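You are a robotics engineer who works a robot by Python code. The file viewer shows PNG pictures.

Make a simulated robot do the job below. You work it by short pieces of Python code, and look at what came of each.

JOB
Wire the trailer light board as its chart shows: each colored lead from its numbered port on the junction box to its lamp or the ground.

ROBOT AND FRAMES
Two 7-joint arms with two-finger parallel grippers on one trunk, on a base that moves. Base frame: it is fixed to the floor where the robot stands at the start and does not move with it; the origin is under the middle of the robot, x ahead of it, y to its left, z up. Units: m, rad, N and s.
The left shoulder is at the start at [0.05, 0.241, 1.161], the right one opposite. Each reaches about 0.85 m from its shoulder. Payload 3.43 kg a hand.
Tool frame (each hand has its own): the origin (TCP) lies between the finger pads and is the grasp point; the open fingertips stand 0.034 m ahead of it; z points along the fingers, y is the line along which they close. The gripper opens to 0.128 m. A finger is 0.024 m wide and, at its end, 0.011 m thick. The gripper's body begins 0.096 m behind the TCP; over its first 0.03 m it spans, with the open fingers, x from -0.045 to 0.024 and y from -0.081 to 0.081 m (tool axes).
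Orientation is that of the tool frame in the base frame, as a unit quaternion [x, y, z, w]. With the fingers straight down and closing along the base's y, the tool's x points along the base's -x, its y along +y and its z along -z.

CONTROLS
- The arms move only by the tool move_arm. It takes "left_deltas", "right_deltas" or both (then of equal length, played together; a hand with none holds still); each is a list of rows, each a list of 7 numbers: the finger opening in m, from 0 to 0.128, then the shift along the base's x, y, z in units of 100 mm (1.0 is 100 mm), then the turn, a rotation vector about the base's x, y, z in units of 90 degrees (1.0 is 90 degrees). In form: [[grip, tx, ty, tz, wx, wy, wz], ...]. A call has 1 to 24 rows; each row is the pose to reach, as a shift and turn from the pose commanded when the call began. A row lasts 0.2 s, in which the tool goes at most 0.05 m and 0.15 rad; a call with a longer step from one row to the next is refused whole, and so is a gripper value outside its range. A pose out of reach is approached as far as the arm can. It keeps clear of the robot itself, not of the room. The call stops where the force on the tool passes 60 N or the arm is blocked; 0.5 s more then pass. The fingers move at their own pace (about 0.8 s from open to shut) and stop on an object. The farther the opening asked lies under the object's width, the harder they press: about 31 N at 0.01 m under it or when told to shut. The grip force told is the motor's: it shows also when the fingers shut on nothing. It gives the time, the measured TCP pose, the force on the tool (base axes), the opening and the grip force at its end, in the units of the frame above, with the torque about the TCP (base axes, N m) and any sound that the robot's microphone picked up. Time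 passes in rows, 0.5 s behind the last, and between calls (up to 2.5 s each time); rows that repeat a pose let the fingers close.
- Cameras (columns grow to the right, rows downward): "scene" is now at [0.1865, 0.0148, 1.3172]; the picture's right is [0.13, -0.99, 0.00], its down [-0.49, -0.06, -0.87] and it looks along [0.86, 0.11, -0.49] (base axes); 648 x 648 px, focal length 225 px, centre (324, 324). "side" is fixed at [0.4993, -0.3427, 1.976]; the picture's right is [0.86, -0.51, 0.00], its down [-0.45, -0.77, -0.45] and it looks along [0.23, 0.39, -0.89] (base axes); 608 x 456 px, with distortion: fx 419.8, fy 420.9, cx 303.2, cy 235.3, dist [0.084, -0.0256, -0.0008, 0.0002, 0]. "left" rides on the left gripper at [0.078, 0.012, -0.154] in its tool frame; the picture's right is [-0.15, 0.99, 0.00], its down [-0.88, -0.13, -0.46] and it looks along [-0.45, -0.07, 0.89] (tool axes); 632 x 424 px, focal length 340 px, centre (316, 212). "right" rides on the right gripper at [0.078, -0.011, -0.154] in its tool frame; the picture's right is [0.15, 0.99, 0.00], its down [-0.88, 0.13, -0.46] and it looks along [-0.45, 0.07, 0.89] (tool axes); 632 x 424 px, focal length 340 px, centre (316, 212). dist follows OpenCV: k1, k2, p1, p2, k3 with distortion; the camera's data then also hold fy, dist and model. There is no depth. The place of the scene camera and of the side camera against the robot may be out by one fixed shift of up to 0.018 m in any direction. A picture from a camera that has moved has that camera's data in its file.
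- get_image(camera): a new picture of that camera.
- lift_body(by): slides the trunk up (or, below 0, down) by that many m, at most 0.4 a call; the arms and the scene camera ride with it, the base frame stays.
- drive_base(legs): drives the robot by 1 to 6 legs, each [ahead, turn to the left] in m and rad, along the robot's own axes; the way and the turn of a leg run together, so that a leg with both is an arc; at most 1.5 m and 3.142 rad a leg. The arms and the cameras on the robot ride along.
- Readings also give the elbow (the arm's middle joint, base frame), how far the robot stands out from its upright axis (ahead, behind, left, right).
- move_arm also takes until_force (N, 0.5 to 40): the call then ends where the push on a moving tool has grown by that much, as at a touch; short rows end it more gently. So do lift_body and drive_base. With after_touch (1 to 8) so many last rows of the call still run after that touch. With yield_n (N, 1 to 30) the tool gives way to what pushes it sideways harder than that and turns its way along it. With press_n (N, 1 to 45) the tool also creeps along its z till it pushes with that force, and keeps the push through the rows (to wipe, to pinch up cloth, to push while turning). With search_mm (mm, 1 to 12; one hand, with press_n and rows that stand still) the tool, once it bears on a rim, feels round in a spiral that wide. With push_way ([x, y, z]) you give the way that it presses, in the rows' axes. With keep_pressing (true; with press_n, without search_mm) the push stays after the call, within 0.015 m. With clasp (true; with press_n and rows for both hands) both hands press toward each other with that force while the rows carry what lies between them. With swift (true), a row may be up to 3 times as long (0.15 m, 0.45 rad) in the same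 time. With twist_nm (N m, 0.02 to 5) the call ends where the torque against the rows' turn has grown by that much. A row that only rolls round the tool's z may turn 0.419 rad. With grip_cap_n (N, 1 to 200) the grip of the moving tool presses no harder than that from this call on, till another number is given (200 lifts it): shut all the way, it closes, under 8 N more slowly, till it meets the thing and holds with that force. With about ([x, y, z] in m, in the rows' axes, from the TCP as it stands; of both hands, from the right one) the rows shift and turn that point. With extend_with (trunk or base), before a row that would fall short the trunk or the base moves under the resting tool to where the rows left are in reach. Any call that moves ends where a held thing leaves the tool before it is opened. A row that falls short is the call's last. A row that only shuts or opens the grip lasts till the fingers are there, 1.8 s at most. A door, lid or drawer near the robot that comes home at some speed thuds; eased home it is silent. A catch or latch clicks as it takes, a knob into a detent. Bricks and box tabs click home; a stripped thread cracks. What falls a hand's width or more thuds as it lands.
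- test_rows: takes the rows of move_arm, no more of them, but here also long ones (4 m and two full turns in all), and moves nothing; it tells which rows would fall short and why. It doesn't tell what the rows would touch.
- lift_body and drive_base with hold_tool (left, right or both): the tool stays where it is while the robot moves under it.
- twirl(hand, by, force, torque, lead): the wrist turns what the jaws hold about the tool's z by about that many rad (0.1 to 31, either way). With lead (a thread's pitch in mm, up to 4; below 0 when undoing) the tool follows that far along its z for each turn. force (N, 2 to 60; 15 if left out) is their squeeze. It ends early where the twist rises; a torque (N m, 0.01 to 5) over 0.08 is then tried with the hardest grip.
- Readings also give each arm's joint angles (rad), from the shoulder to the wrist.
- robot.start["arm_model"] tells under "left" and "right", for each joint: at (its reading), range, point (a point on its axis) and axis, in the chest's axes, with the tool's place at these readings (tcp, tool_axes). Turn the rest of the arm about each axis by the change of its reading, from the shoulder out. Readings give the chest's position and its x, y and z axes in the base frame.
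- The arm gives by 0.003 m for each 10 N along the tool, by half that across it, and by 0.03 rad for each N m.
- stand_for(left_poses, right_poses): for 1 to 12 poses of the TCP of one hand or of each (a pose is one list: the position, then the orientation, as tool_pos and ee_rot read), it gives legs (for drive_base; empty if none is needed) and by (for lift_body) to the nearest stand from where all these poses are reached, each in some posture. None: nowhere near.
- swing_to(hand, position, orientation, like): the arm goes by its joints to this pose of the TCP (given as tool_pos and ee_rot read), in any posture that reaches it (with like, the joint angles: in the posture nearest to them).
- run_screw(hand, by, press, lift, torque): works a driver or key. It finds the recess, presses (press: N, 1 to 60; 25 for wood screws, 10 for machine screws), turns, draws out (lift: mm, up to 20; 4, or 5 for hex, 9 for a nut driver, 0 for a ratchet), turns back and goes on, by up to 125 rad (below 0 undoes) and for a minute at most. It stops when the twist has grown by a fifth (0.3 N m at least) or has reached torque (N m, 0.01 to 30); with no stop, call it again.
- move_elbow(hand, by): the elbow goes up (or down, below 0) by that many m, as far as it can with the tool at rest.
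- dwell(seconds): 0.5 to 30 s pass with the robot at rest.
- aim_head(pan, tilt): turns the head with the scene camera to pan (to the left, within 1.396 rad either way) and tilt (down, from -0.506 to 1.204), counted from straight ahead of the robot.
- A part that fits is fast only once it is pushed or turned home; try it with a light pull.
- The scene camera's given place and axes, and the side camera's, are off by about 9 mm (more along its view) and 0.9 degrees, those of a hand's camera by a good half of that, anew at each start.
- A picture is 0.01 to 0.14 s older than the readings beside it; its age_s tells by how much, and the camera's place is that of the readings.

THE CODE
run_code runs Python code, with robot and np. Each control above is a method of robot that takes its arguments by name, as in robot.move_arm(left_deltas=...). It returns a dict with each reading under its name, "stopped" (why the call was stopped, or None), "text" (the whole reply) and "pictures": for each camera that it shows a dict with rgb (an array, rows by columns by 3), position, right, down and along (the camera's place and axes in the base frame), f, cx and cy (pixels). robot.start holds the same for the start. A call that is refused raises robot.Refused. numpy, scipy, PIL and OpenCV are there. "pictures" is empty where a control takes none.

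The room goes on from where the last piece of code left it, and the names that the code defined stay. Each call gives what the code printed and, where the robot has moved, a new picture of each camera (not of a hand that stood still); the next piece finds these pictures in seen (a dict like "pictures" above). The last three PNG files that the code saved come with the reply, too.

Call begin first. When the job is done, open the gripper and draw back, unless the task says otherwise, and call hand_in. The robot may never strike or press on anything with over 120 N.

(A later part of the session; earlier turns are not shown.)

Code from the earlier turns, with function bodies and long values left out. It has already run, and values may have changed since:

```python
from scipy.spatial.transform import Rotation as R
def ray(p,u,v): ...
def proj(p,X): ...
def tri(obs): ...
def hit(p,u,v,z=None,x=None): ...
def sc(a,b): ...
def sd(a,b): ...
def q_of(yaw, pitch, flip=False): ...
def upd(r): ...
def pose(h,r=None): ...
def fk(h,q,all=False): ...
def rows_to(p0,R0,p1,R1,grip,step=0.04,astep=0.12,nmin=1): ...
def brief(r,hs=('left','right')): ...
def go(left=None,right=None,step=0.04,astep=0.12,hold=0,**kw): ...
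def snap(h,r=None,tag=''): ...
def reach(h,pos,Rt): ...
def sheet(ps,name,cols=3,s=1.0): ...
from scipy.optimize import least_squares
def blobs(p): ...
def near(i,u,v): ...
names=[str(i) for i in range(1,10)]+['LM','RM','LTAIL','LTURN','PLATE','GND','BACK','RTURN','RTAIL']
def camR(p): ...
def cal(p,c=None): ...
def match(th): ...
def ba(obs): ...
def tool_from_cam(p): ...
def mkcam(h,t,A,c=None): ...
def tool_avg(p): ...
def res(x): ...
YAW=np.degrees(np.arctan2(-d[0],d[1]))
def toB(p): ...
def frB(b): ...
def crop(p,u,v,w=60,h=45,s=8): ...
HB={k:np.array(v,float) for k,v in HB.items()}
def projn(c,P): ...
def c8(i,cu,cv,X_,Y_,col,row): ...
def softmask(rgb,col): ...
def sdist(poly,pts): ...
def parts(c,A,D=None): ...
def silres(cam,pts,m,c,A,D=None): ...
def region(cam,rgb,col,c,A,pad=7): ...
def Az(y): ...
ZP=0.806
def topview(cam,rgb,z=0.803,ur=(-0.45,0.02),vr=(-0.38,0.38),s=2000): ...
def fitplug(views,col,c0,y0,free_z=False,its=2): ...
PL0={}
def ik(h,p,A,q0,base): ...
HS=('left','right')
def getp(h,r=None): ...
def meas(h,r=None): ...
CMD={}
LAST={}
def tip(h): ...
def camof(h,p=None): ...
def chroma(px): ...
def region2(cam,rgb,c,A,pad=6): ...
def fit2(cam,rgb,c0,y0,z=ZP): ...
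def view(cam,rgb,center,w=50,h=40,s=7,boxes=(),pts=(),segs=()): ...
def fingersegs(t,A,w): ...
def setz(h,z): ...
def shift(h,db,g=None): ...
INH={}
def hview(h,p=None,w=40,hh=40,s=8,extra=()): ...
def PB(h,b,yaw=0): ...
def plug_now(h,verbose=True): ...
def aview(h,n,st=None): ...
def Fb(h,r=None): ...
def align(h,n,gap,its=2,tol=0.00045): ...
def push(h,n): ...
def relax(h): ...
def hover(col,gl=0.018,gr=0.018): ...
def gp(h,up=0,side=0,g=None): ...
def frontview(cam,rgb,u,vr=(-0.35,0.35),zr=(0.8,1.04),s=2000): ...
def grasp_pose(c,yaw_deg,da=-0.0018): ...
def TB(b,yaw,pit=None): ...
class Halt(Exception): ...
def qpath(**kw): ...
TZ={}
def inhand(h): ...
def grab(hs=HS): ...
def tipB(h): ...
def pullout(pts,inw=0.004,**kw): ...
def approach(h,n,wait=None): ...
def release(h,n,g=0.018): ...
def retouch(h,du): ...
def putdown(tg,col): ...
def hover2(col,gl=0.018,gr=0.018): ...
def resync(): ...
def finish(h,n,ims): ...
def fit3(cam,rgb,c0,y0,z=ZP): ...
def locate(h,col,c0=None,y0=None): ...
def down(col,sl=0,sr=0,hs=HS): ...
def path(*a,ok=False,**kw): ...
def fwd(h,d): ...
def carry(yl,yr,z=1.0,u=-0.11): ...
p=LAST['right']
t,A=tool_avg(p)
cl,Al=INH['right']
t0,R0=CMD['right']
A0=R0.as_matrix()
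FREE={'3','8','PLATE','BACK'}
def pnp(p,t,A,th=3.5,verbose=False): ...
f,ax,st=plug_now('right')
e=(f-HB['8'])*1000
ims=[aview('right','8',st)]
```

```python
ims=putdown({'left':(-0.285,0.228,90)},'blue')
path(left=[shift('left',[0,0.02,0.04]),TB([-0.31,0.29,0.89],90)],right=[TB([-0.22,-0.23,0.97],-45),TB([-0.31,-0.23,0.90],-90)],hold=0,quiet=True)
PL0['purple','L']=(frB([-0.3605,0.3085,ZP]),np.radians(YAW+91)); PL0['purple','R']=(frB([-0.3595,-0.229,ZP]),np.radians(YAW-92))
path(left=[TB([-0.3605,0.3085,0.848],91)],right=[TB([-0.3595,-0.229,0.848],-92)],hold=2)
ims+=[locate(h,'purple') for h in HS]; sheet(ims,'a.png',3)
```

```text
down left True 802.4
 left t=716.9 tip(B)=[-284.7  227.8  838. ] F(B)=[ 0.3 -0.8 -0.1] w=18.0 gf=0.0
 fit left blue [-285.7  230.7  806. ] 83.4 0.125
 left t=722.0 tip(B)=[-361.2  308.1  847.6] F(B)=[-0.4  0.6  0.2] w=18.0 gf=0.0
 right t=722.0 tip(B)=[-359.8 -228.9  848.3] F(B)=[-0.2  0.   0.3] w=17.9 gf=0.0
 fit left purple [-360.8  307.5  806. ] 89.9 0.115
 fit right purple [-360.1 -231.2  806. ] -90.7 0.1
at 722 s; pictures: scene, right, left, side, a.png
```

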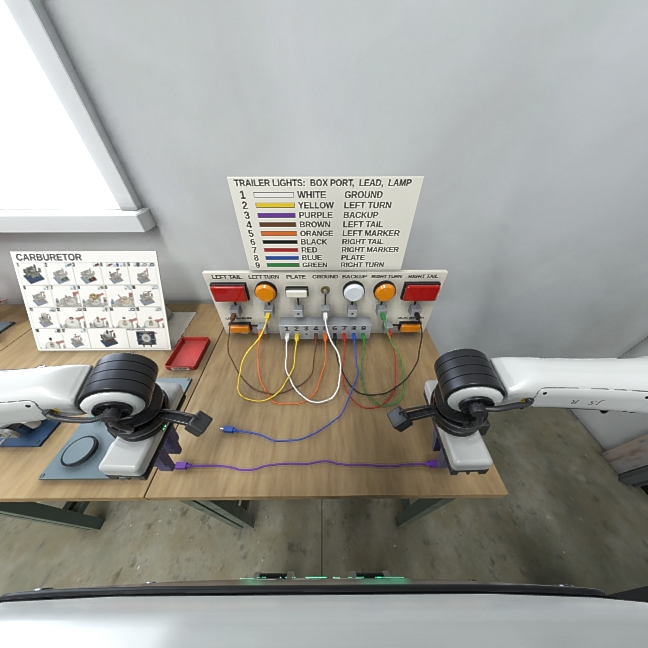

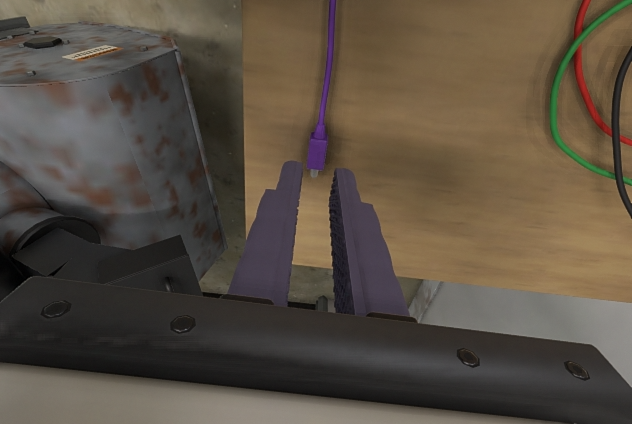

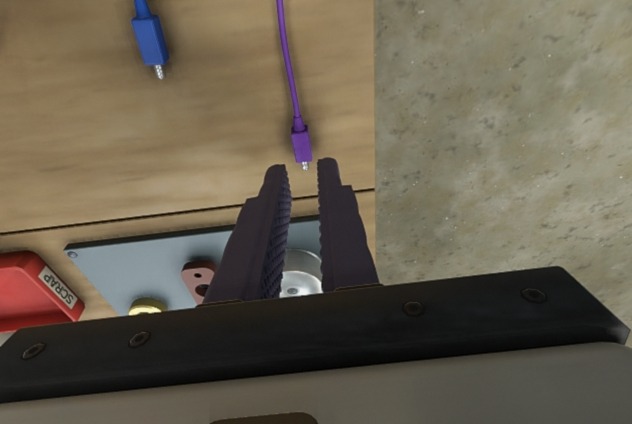

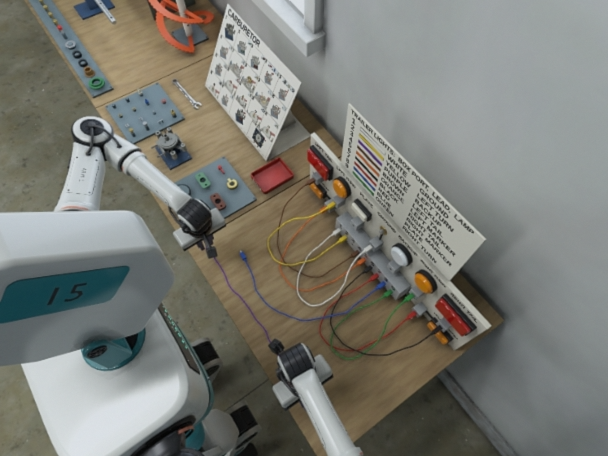

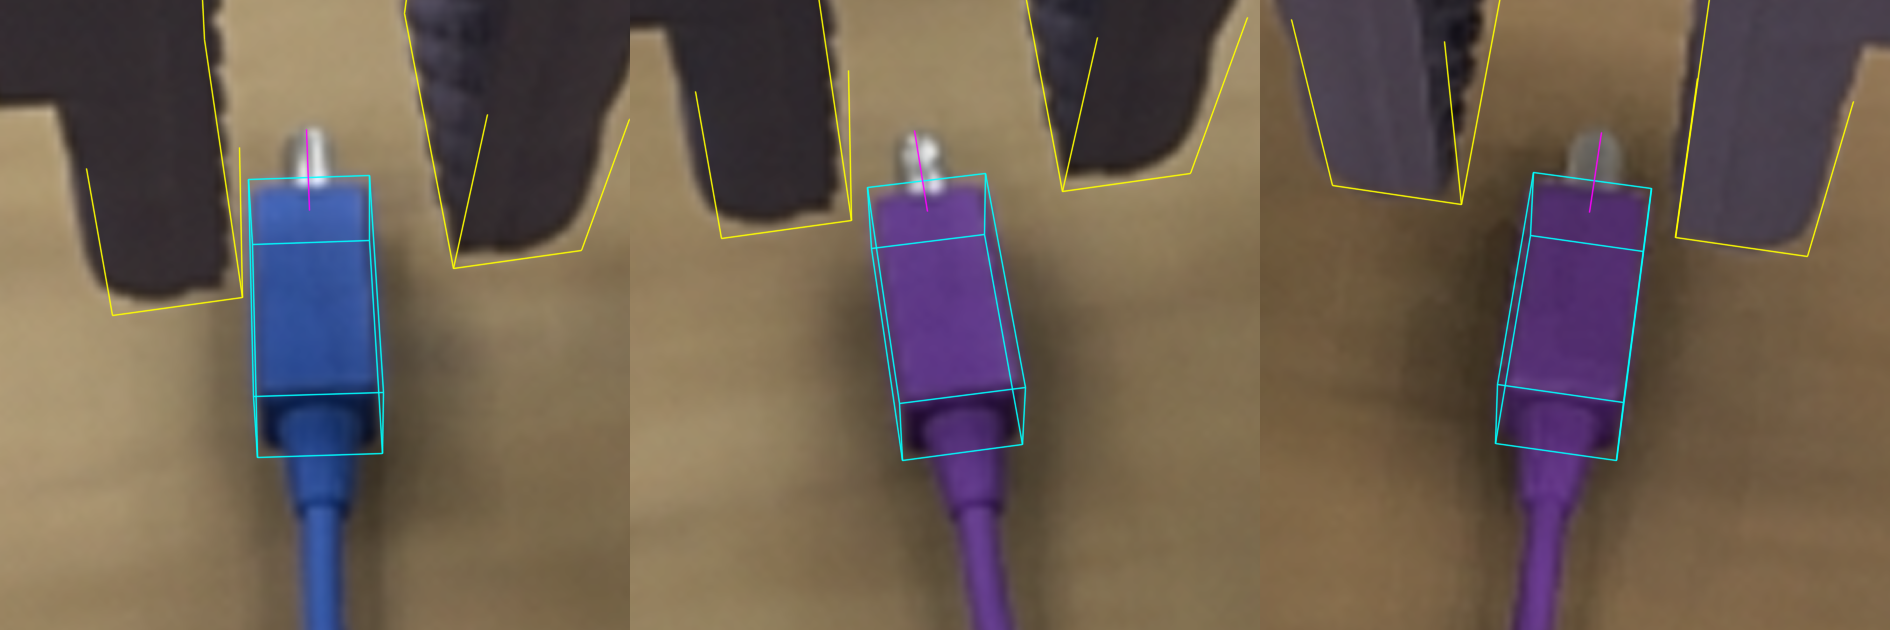

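```python
ims=down('purple',0,0)
if max(TZ.values())<0.8015: ims=grab()
sheet(ims,'a.png',2)
```

```text
touch left True corner z 800.2 [ 1.1 -0.2  0.4]
 touch right True corner z 799.2 [-0.7 -0.1  0.1]
 left t=731.8 tip(B)=[-359.5  305.9  802.9] F(B)=[ 0.   0.  -0.1] w=10.9 gf=31.0
 right t=731.8 tip(B)=[-360.7 -229.1  802.8] F(B)=[ 0.3 -0.6 -0.3] w=11.0 gf=30.9
 in hand left [-2.5367  0.3    31.4949]
 in hand right [-4.0882  0.8    31.4084]
 left t=734.6 tip(B)=[-362.   301.9  824.7] F(B)=[-0.2  1.  -0.4] w=10.9 gf=30.7
 right t=734.6 tip(B)=[-363.3 -224.7  824.5] F(B)=[-0.   0.9 -0.1] w=11.0 gf=30.7
at 735 s; pictures: scene, right, left, side, a.png
```

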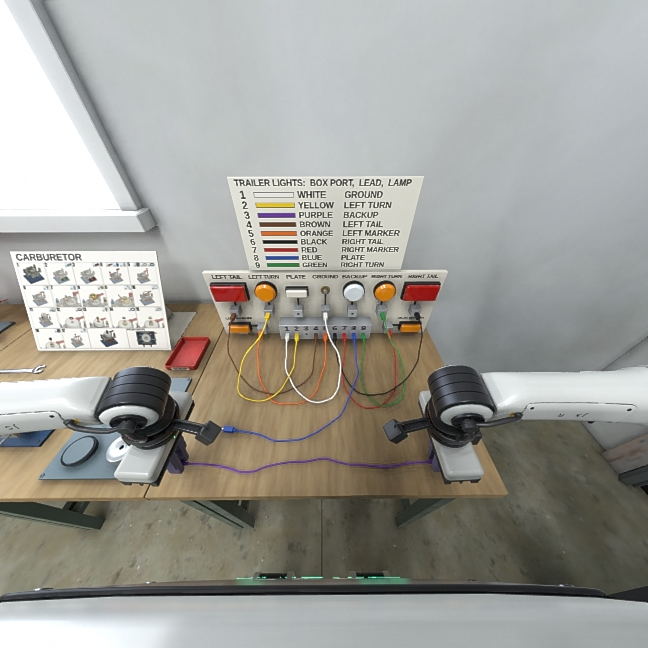

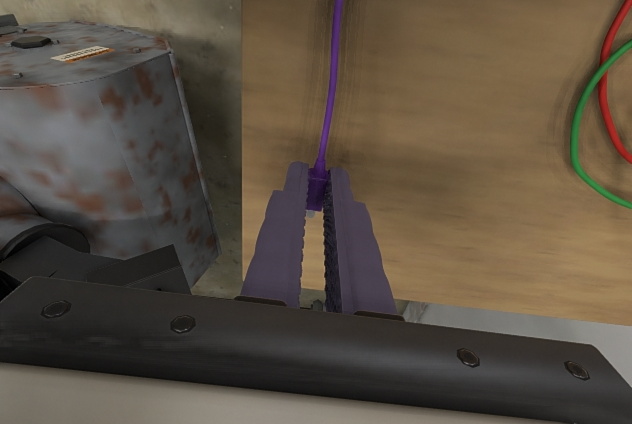

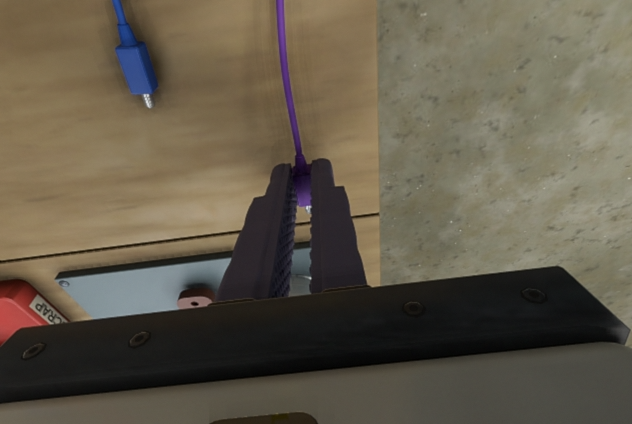

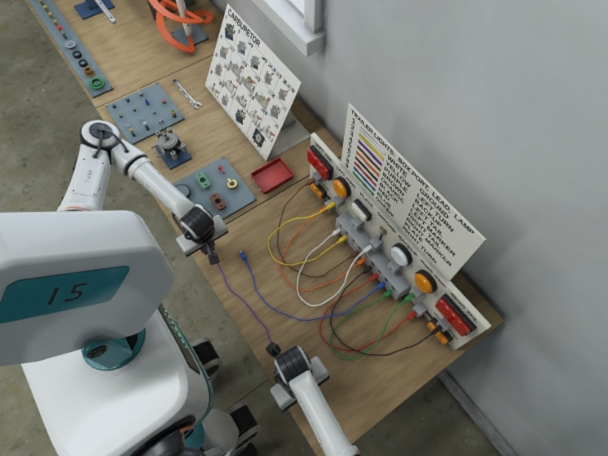

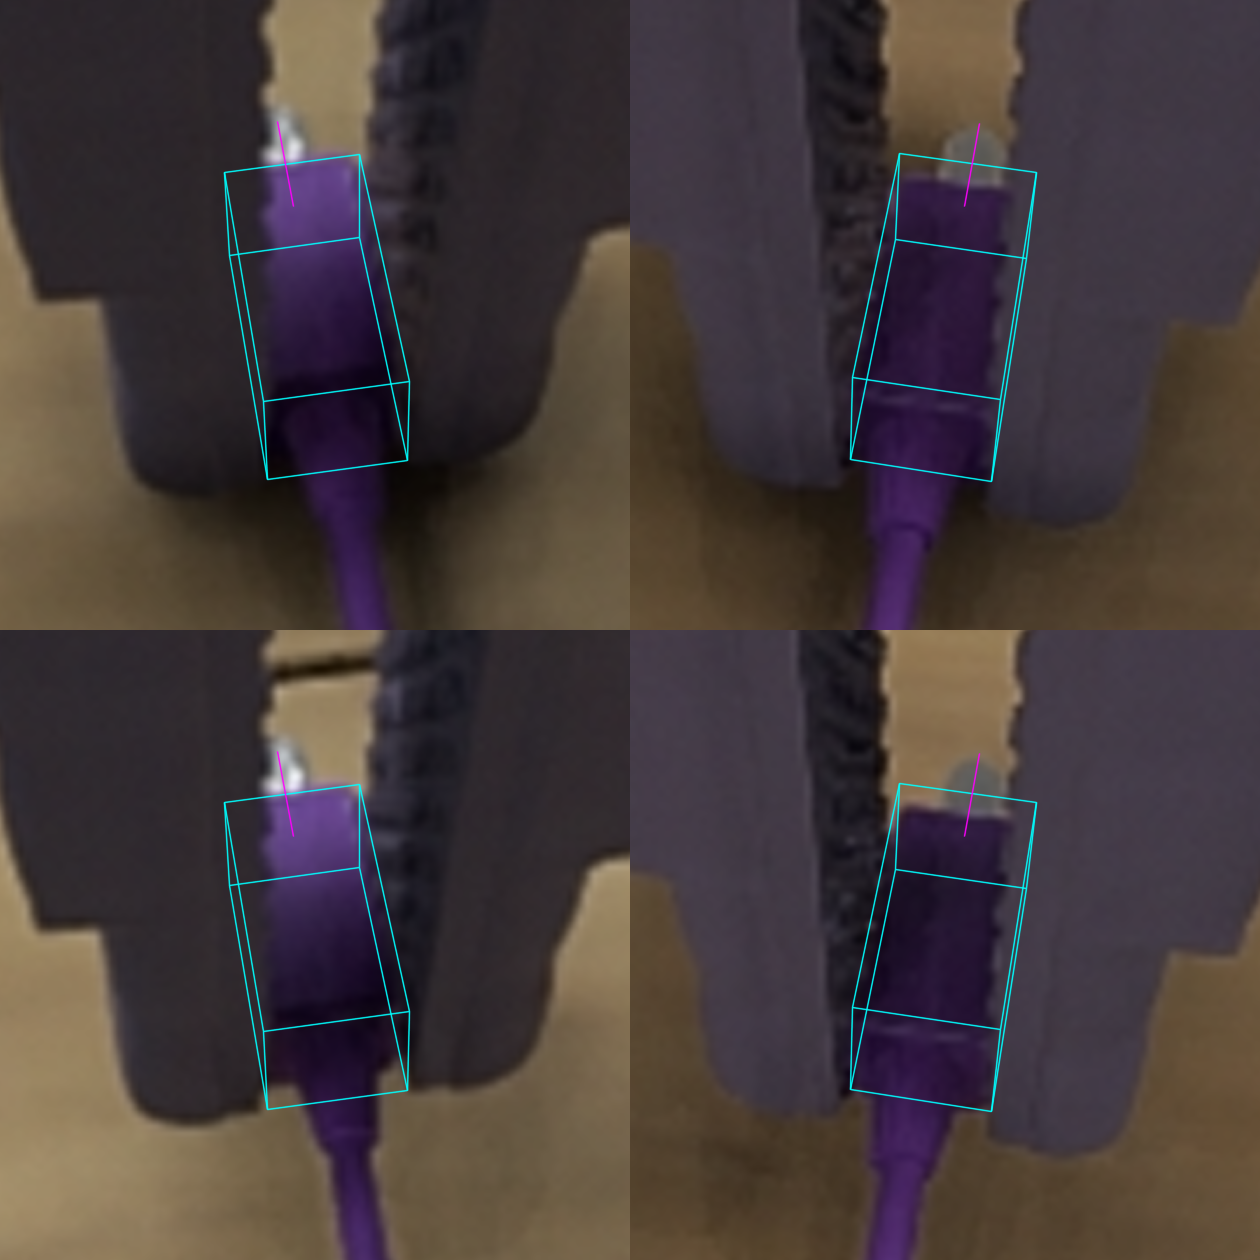

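```python
fwd('left',0.0007); fwd('right',-0.001)
path(left=[shift('left',[0,-0.002,0.062]),shift('left',[0.06,-0.003,0.11])],right=[shift('right',[0,0.002,0.062]),shift('right',[0.06,0.003,0.11])],step=0.015,hold=0,quiet=True)
carry(0.075,-0.17,1.02,-0.15)
r=upd(robot.drive_base(legs=[[0.04,0]])); print(r['stopped'],r['robot x, y, heading']); resync()
t=reach('left',*PB('left',HB['3']+[0.008,0,0])); print(t)
if 'every row' in t:
    path(left=[PB('left',[-0.06,0.061,0.98])],right=[PB('right',[-0.07,-0.16,1.03])],hold=0,quiet=True)
    sheet(approach('left','3',[-0.05,-0.155,0.995]),'a.png',2)
```

```text
left t=741.4 tip(B)=[-165.6   75.1 1017.3] F(B)=[ 0.1 -0.2 -0.2] w=10.9 gf=31.1
 right t=741.4 tip(B)=[-164.5 -171.8 1016.6] F(B)=[-1.  -1.  -0.3] w=11.0 gf=31.3
None [0.2768, -0.0392, 0.079]
every row is in reach
 left t=747.5 tip(B)=[-36.7  59.3 834.2] F(B)=[-0.1 -0.5  0.4] w=10.9 gf=30.5
  align 3 err mm [6.14 0.5  0.53] axis [ 1.    -0.003  0.002] 0
  align 3 err mm [ 0.   -0.03 -0.96] axis [ 1.    -0.002  0.   ] 0
  align 3 err mm [-0.41 -0.16 -0.14] axis [ 1.    -0.003  0.002] 0
at 749 s; pictures: scene, right, left, side, a.png
```

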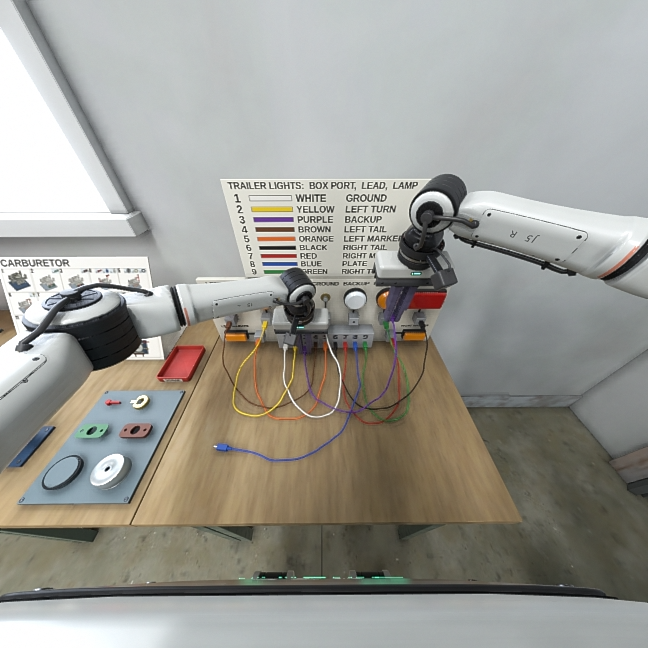

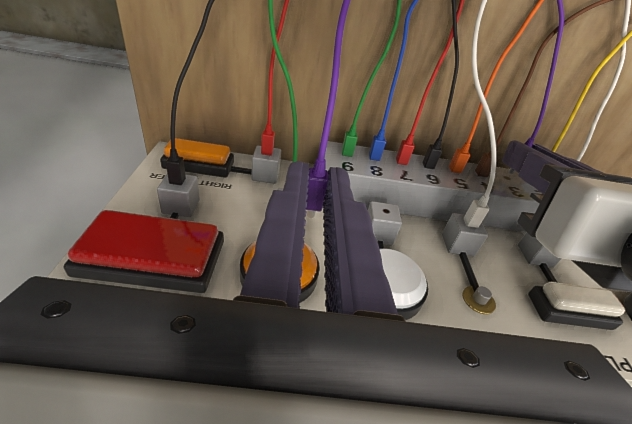

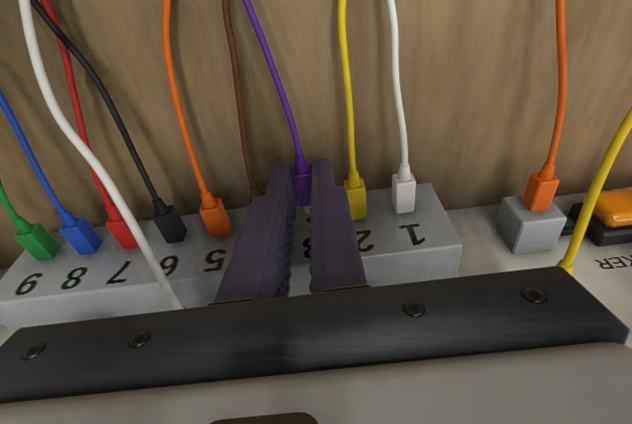

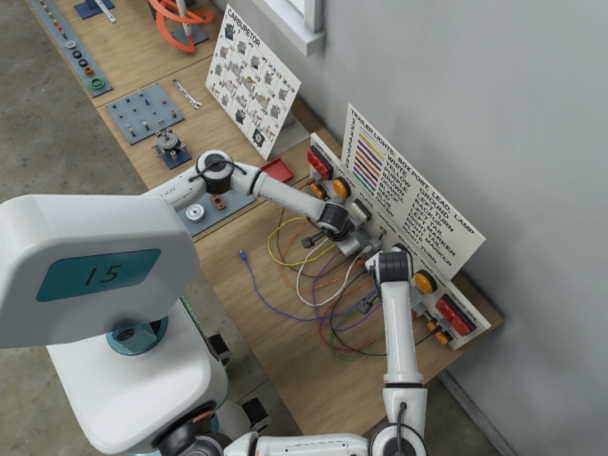

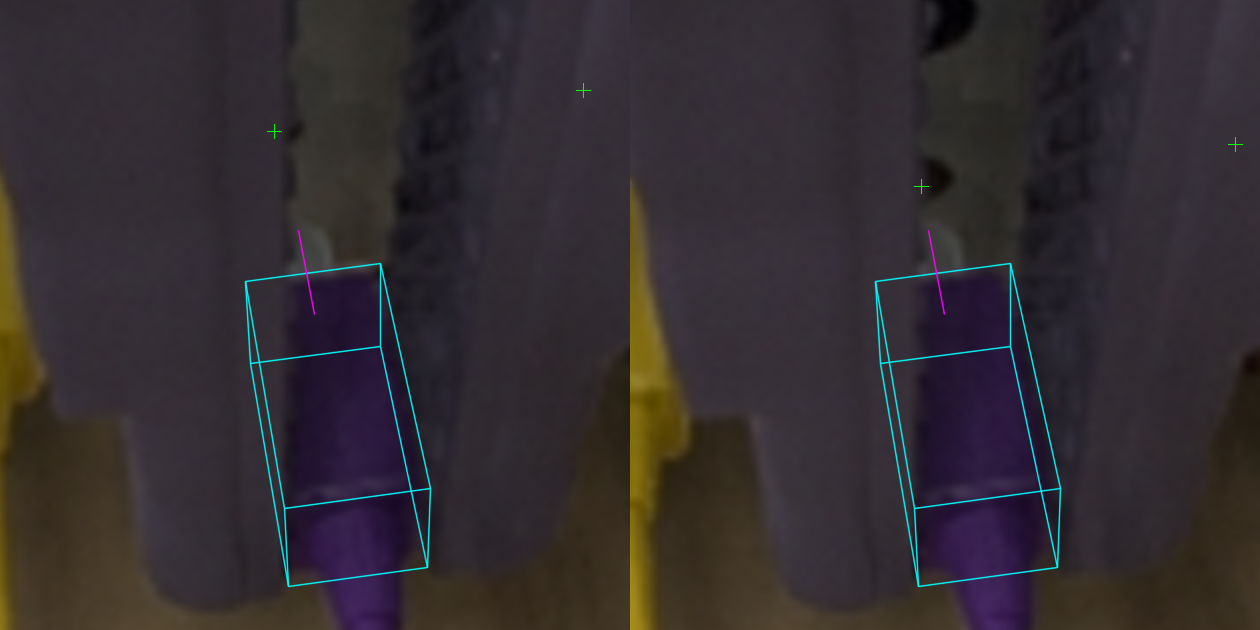

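```python
FREE.discard('3'); ims=[]; finish('left','3',ims)
path(left=[TB([-0.08,0.075,0.98],0),TB([-0.15,0.2,1.02],0)])
path(right=[PB('right',[-0.05,-0.082,0.99])],step=0.015,hold=0,quiet=True)
ims+=approach('right','BACK'); sheet(ims,'a.png',2)
```

```text
[">> ['heard: snap']"]
    ([-11.5, -0.8, -1.2], [-0.1, -0.1, 0.1])
    ([-10.3, 0.6, -0.7], [0.3, -0.4, -0.3])
    ([-8.7, -1.1, -0.2], [-1.6, 0.0, 0.3])
    ([-6.7, -0.8, -0.6], [-3.4, 0.4, 0.2])
    ([-6.0, -0.8, -0.1], [-4.4, 0.3, 0.4])
    ([-4.7, -0.5, -0.7], [-7.7, 0.9, 1.3])
    ([-4.1, -0.8, -0.7], [-9.5, 1.3, 1.1])
    ([0.1, -0.4, -0.7], [-8.7, 0.6, 0.8])
    ([1.0, 0.0, -0.8], [-8.3, 1.0, 0.9])
    ([1.1, -0.4, -1.7], [-12.4, 0.8, 1.3])
snap True
  pull test [ 1.8 -2.1 -1. ] [ 3.6 -0.6 -1.1] moved [0.2 0.3 0.2]
 left t=765.3 tip(B)=[-54.8  61.6 893.9] F(B)=[-0.4 -1.4 -0.1] w=17.9 gf=0.1
 left t=767.7 tip(B)=[-148.9  200.4 1020.2] F(B)=[-0.3  0.2 -0.1] w=17.9 gf=0.0
 right t=771.7 tip(B)=[-24.3 -83.1 909.2] F(B)=[ 0.8 -0.5 -0.4] w=11.0 gf=31.0
  align BACK err mm [ 5.46  0.57 -0.84] axis [ 1.     0.004 -0.   ] 2
  align BACK err mm [ 0.21 -0.08 -0.85] axis [ 1.     0.004 -0.002] 2
  align BACK err mm [ 0.08 -0.27  0.31] axis [ 1.     0.003 -0.001] 2
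at 773 s; pictures: scene, right, left, side, a.png
```

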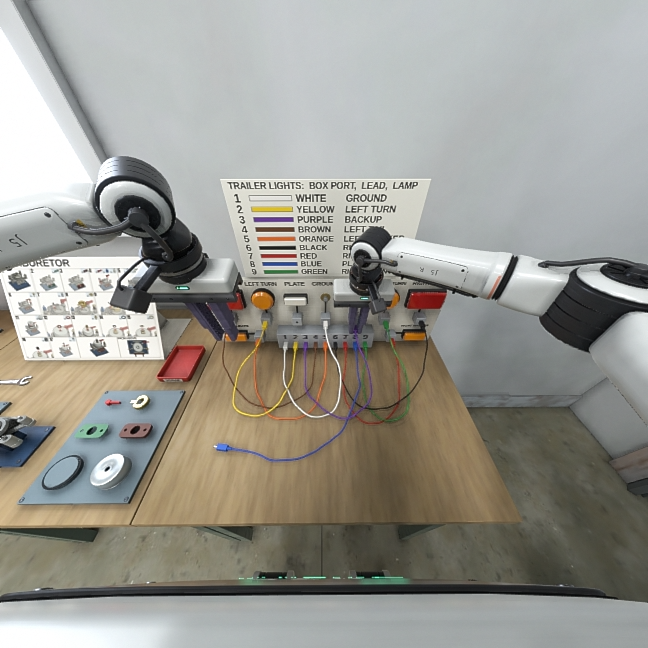

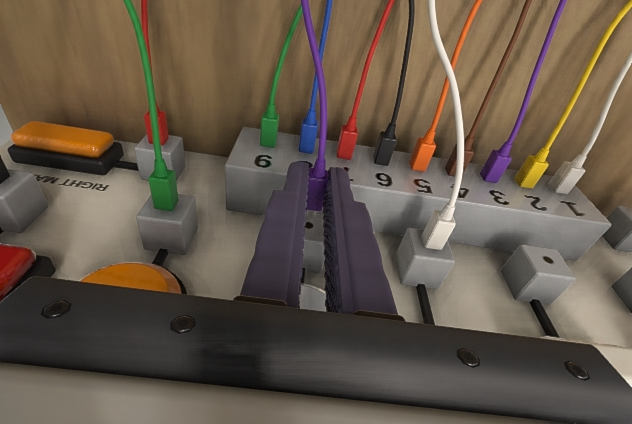

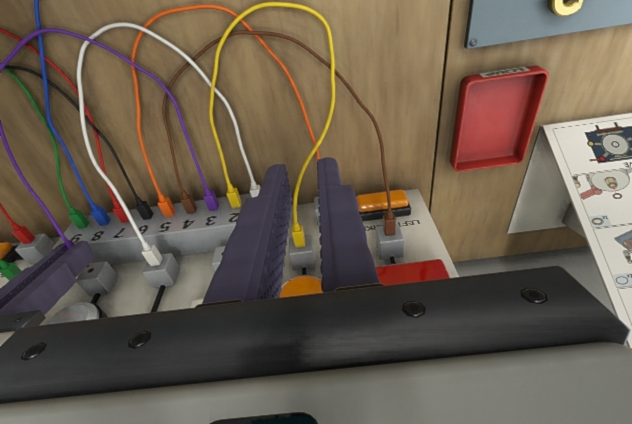

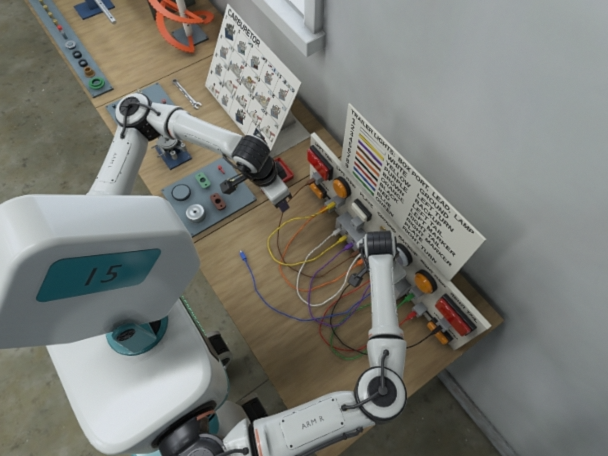

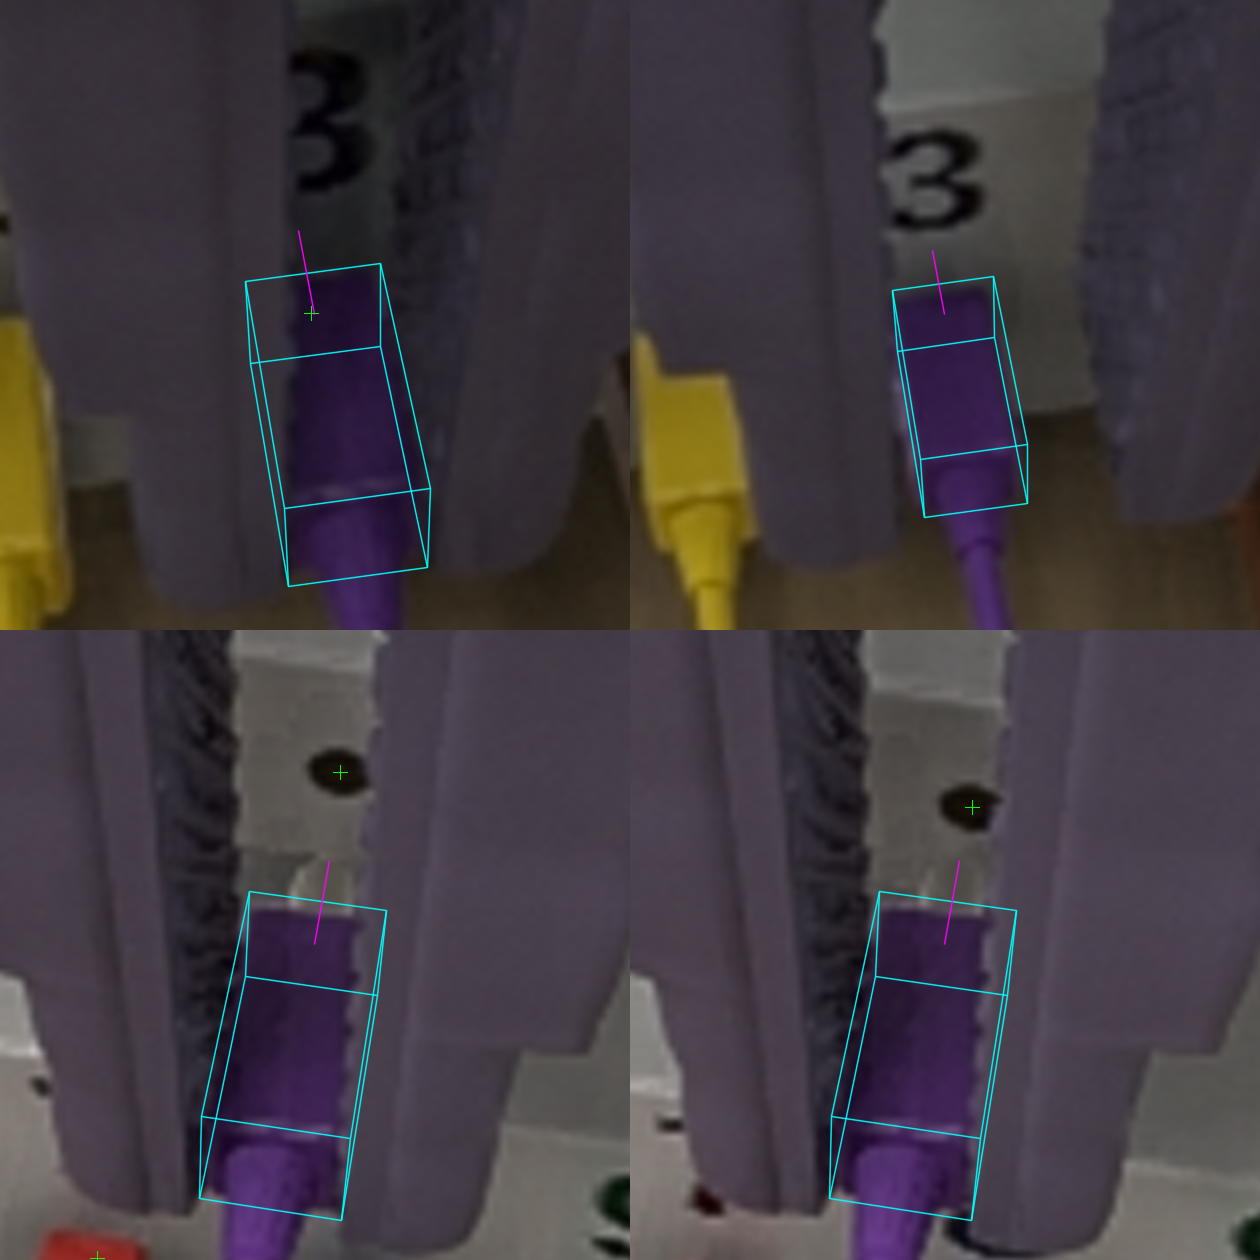

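```python
FREE.discard('BACK'); ims=[]; finish('right','BACK',ims)
path(right=[TB([-0.10,-0.12,1.01],0),TB([-0.16,-0.28,1.03],0)],hold=0,quiet=True)
c,y=PL0['blue','L']; b=toB(c); yy=np.degrees(y)-YAW
path(left=[TB([-0.21,0.23,0.98],45),TB([b[0],b[1],0.89],yy),TB(b+[0,0,0.036],yy)],hold=2)
ims.append(locate('left','blue')); sheet(ims,'a.png',3)
```

```text
[">> ['heard: snap']"]
    ([-11.6, 0.1, -0.9], [0.4, 0.2, 0.3])
    ([-9.7, 0.1, -0.9], [-0.2, 0.1, -0.1])
    ([-8.8, 0.1, -0.3], [-2.2, -0.3, 3.3])
    ([-7.1, -0.1, 0.1], [-3.5, -0.5, 2.5])
    ([-6.7, -0.2, 0.3], [-4.3, -1.1, 2.7])
    ([-4.8, 0.2, -0.2], [-7.1, -1.3, 2.8])
    ([-4.2, 0.3, 0.0], [-8.9, -1.4, 3.6])
    ([-2.3, -0.4, 0.4], [-8.2, -1.3, 3.4])
    ([0.0, -0.2, 0.0], [-8.3, -1.2, 2.9])
    ([0.4, -0.2, 0.2], [-11.6, -2.0, 3.4])
snap True
  pull test [-0.2 -0.   2. ] [ 3.8 -0.2  1.4] moved [-0.2  0.   0. ]
 right t=789.6 tip(B)=[-41.7 -82.  967.4] F(B)=[-0.5  0.2  0.1] w=18.0 gf=0.1
 left t=795.9 tip(B)=[-285.1  229.6  841.4] F(B)=[-0.4 -0.1 -0.4] w=17.9 gf=0.0
 fit left blue [-286.3  231.6  806. ] 83.1 0.118
at 796 s; pictures: scene, right, left, side, a.png
```

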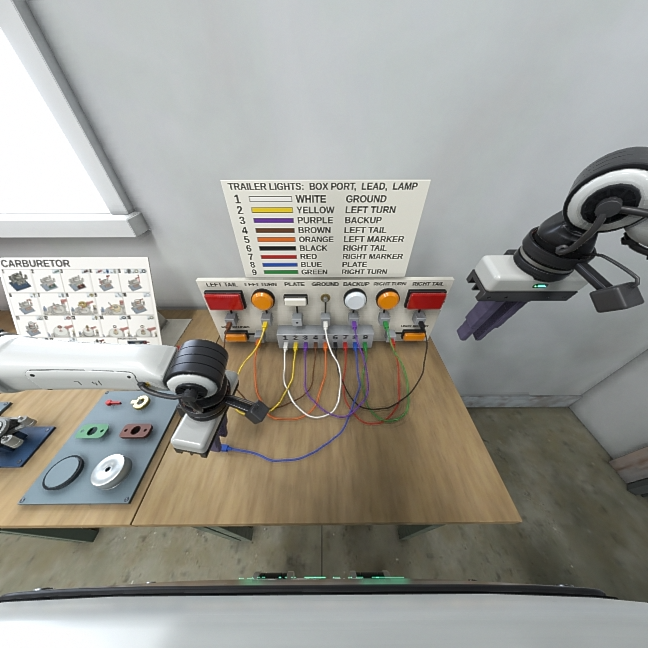

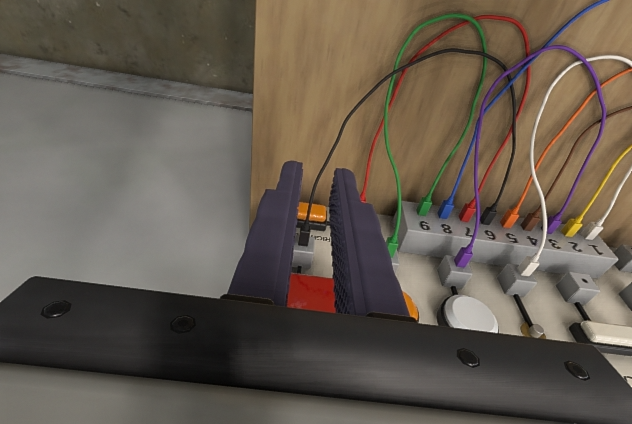

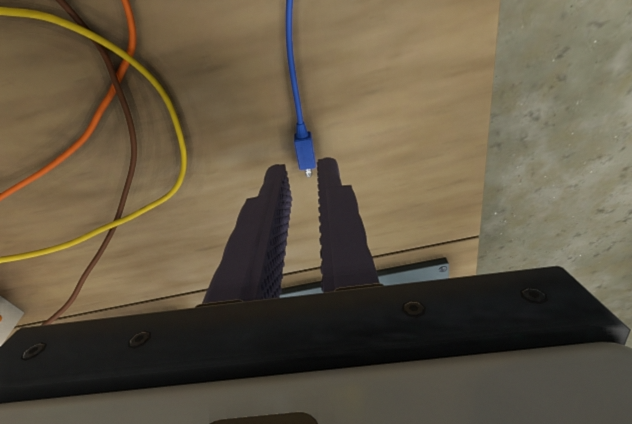

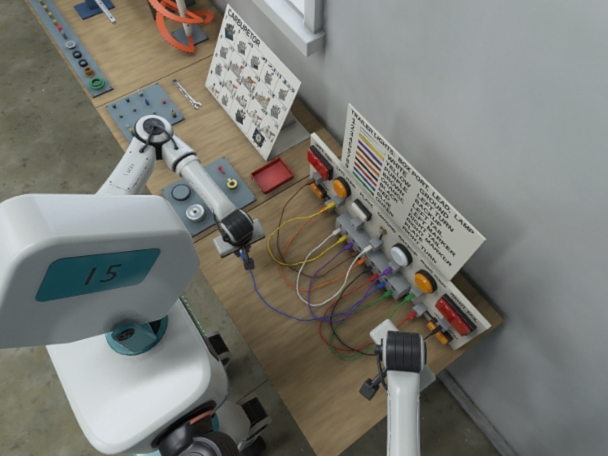

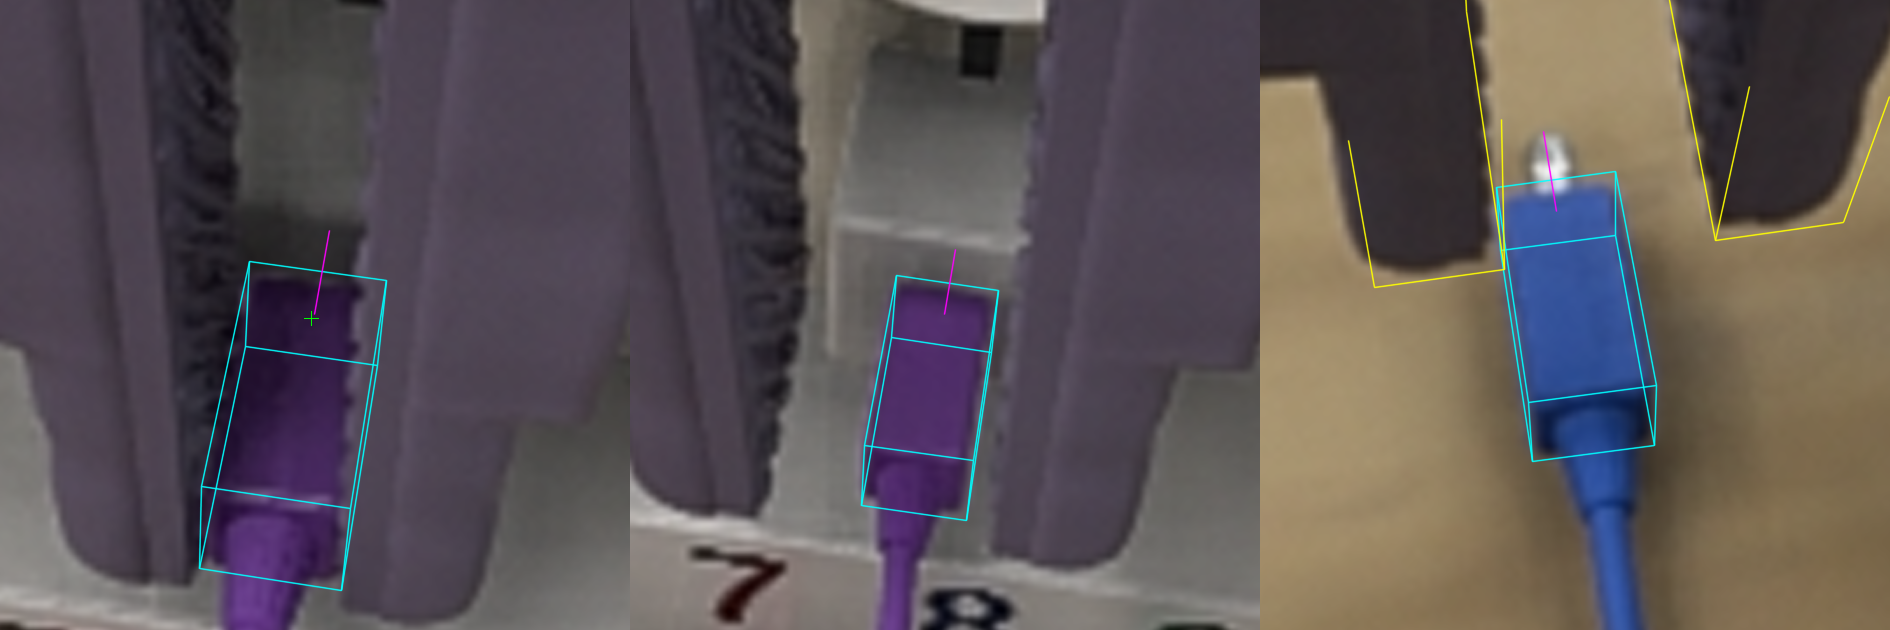

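```python
ims=down('blue',hs=('left',))
if TZ['left']<0.8015: ims=grab(hs=('left',))
sheet(ims,'a.png',2)
```

```text
fit left blue [-287.1  231.   806. ] 82.7 0.12
 touch left True corner z 799.6 [ 0.3 -1.3  0.9]
 left t=802.6 tip(B)=[-287.7  229.4  802.3] F(B)=[-0.2 -0.2  0.4] w=10.8 gf=30.6
 in hand left [-2.9946  0.3    31.3374]
 left t=805.4 tip(B)=[-289.5  224.7  824.7] F(B)=[-0.2  0.   0.6] w=10.8 gf=30.5
at 805 s; pictures: scene, left, side, a.png
```

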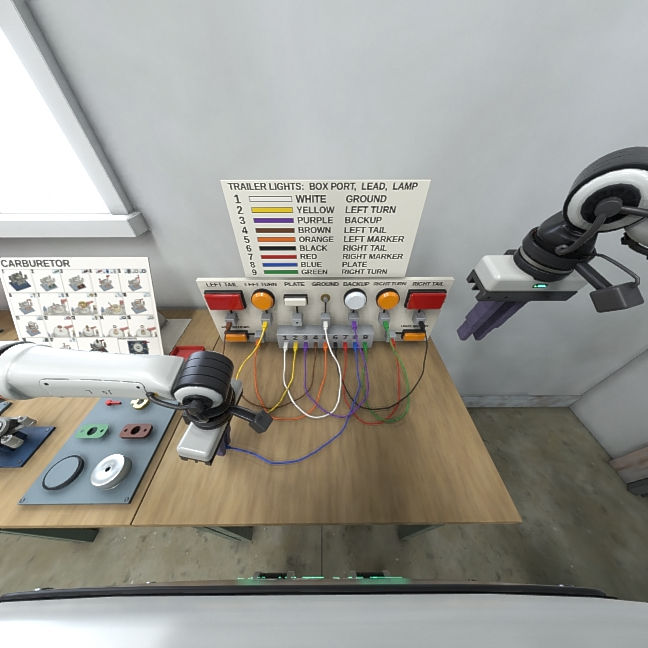

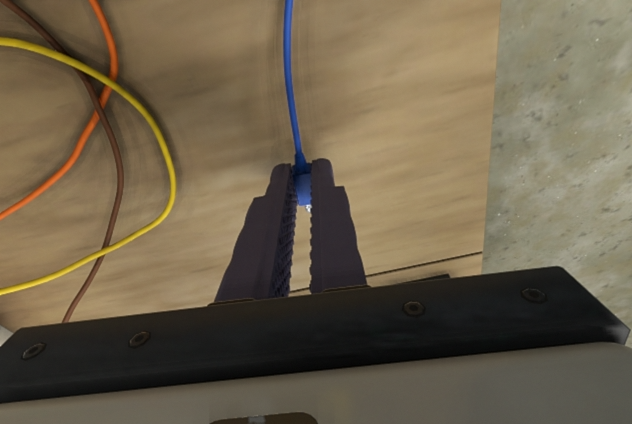

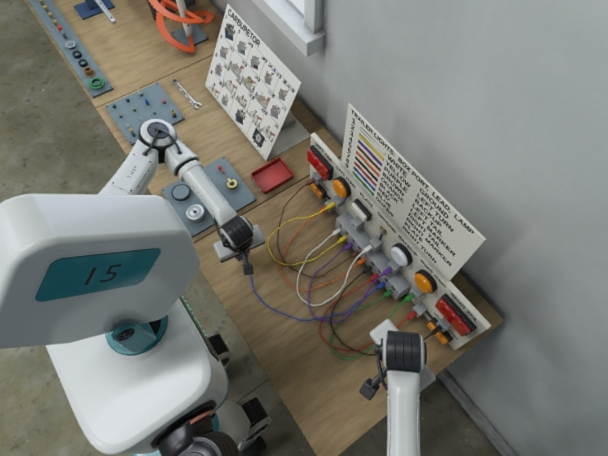

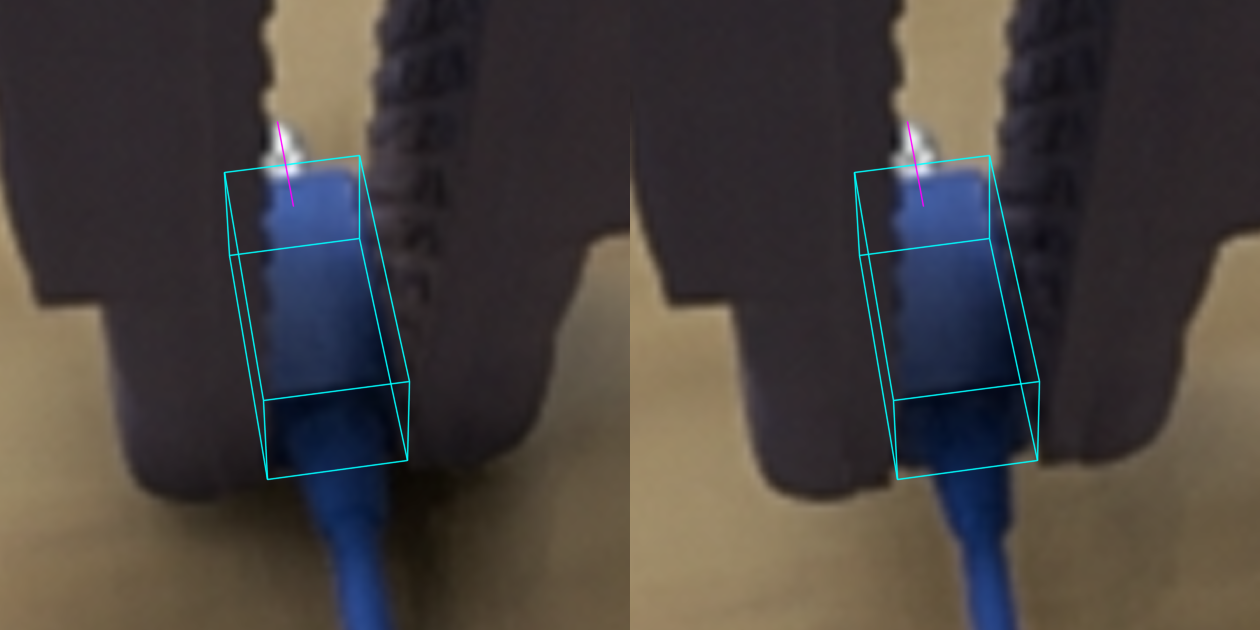

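```python
path(left=[TB([-0.285,0.215,0.90],83),TB([-0.21,0.15,0.99],45),PB('left',[-0.11,0.085,1.01]),PB('left',[-0.055,0.082,0.985])],hold=0)
print(HB['PLATE'])
print(reach('left',*PB('left',HB['PLATE']+[0.008,0,0])))
sheet(approach('left','PLATE'),'a.png',2)
```

```text
left t=810.1 tip(B)=[-70.   82.7 981.9] F(B)=[ 0.3  0.8 -0.1] w=10.8 gf=30.8
[0.012  0.082  0.9119]
every row is in reach
 left t=812.7 tip(B)=[-24.7  81.5 908.2] F(B)=[ 0.4 -0.2  0.5] w=10.8 gf=30.6
  align PLATE err mm [6.36 0.2  0.45] axis [ 1.    -0.001 -0.003] 0
  align PLATE err mm [-0.08 -0.18 -1.35] axis [ 1.    -0.001 -0.003] 0
  align PLATE err mm [ 0.26 -0.48 -0.51] axis [ 1.    -0.    -0.003] 0
at 814 s; pictures: scene, left, side, a.png
```

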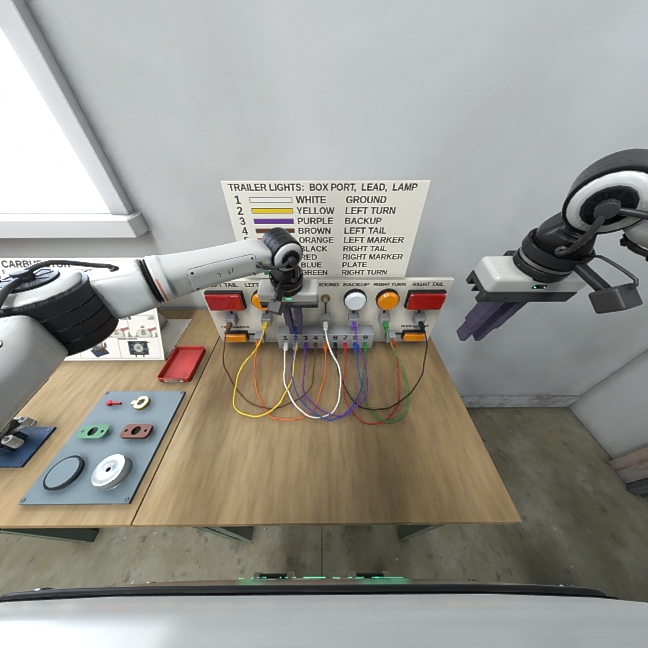

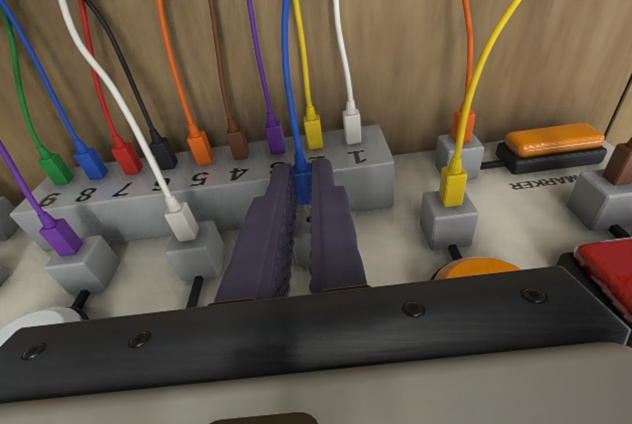

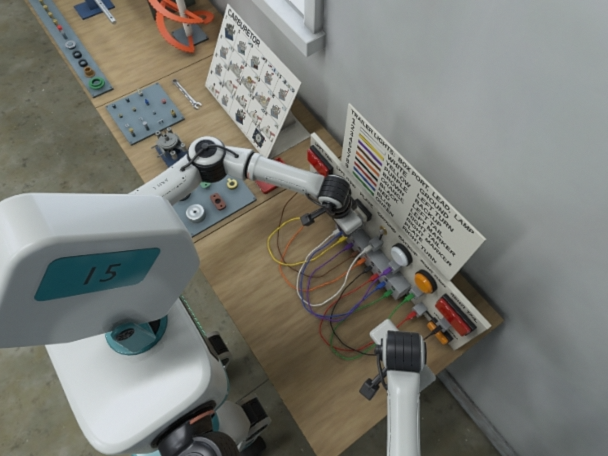

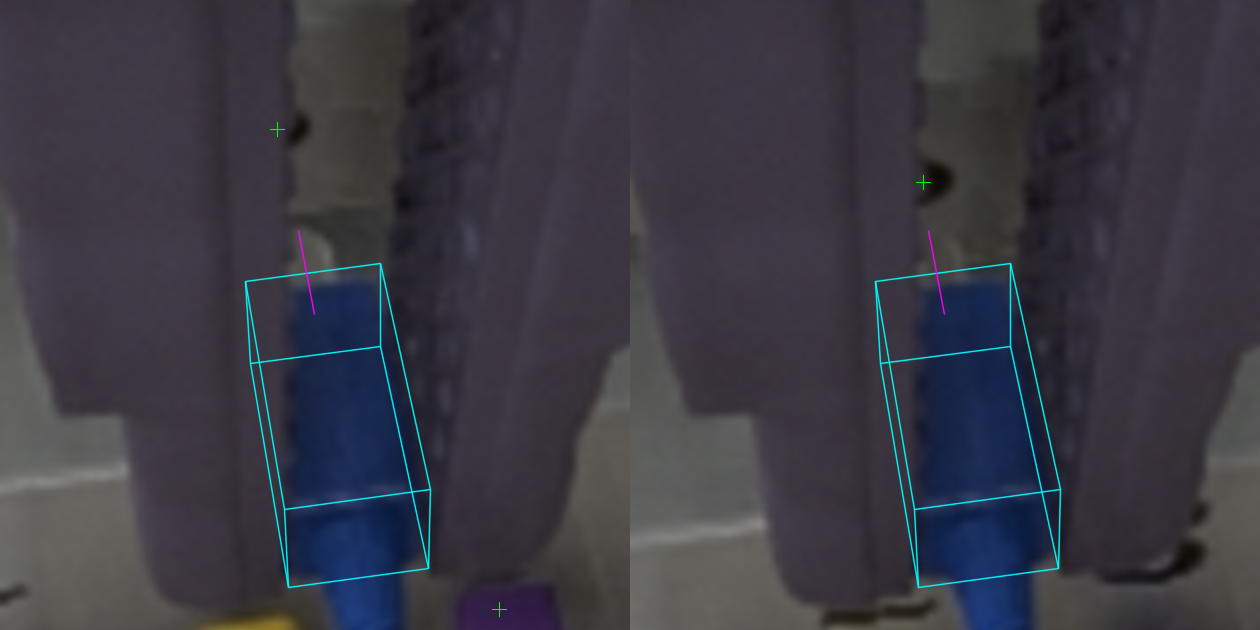

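```python
FREE.discard('PLATE'); ims=[]; finish('left','PLATE',ims)
sheet(ims,'a.png',2)
```

```text
[">> ['heard: snap']"]
    ([-13.3, -0.3, 0.6], [0.2, 0.1, 0.2])
    ([-10.2, 0.1, -0.0], [-0.4, 0.5, -0.3])
    ([-9.0, 0.1, -0.9], [0.3, -0.2, 0.1])
    ([-7.3, -0.3, -0.2], [-2.3, -0.0, 0.2])
    ([-6.0, 0.2, 0.4], [-3.8, -1.0, -0.3])
    ([-5.0, 0.5, 0.9], [-5.7, -0.5, 0.2])
    ([-3.5, -0.4, -0.0], [-8.5, -0.6, 0.4])
    ([-2.8, -0.0, -0.1], [-10.4, 0.5, 1.9])
    ([0.7, 0.9, -0.1], [-8.3, -0.3, 1.7])
    ([1.2, 0.8, -0.4], [-10.1, 1.2, 0.7])
    ([0.8, -0.7, 0.6], [-15.1, -0.2, 1.3])
snap True
  pull test [-0.9 -0.8 -0.8] [ 3.8 -1.4 -1.2] moved [-0.1  0.2 -1.4]
 left t=830.8 tip(B)=[-40.9  83.  968.2] F(B)=[-0.2 -0.2  0. ] w=18.2 gf=0.2
at 831 s; pictures: scene, left, side, a.png
```

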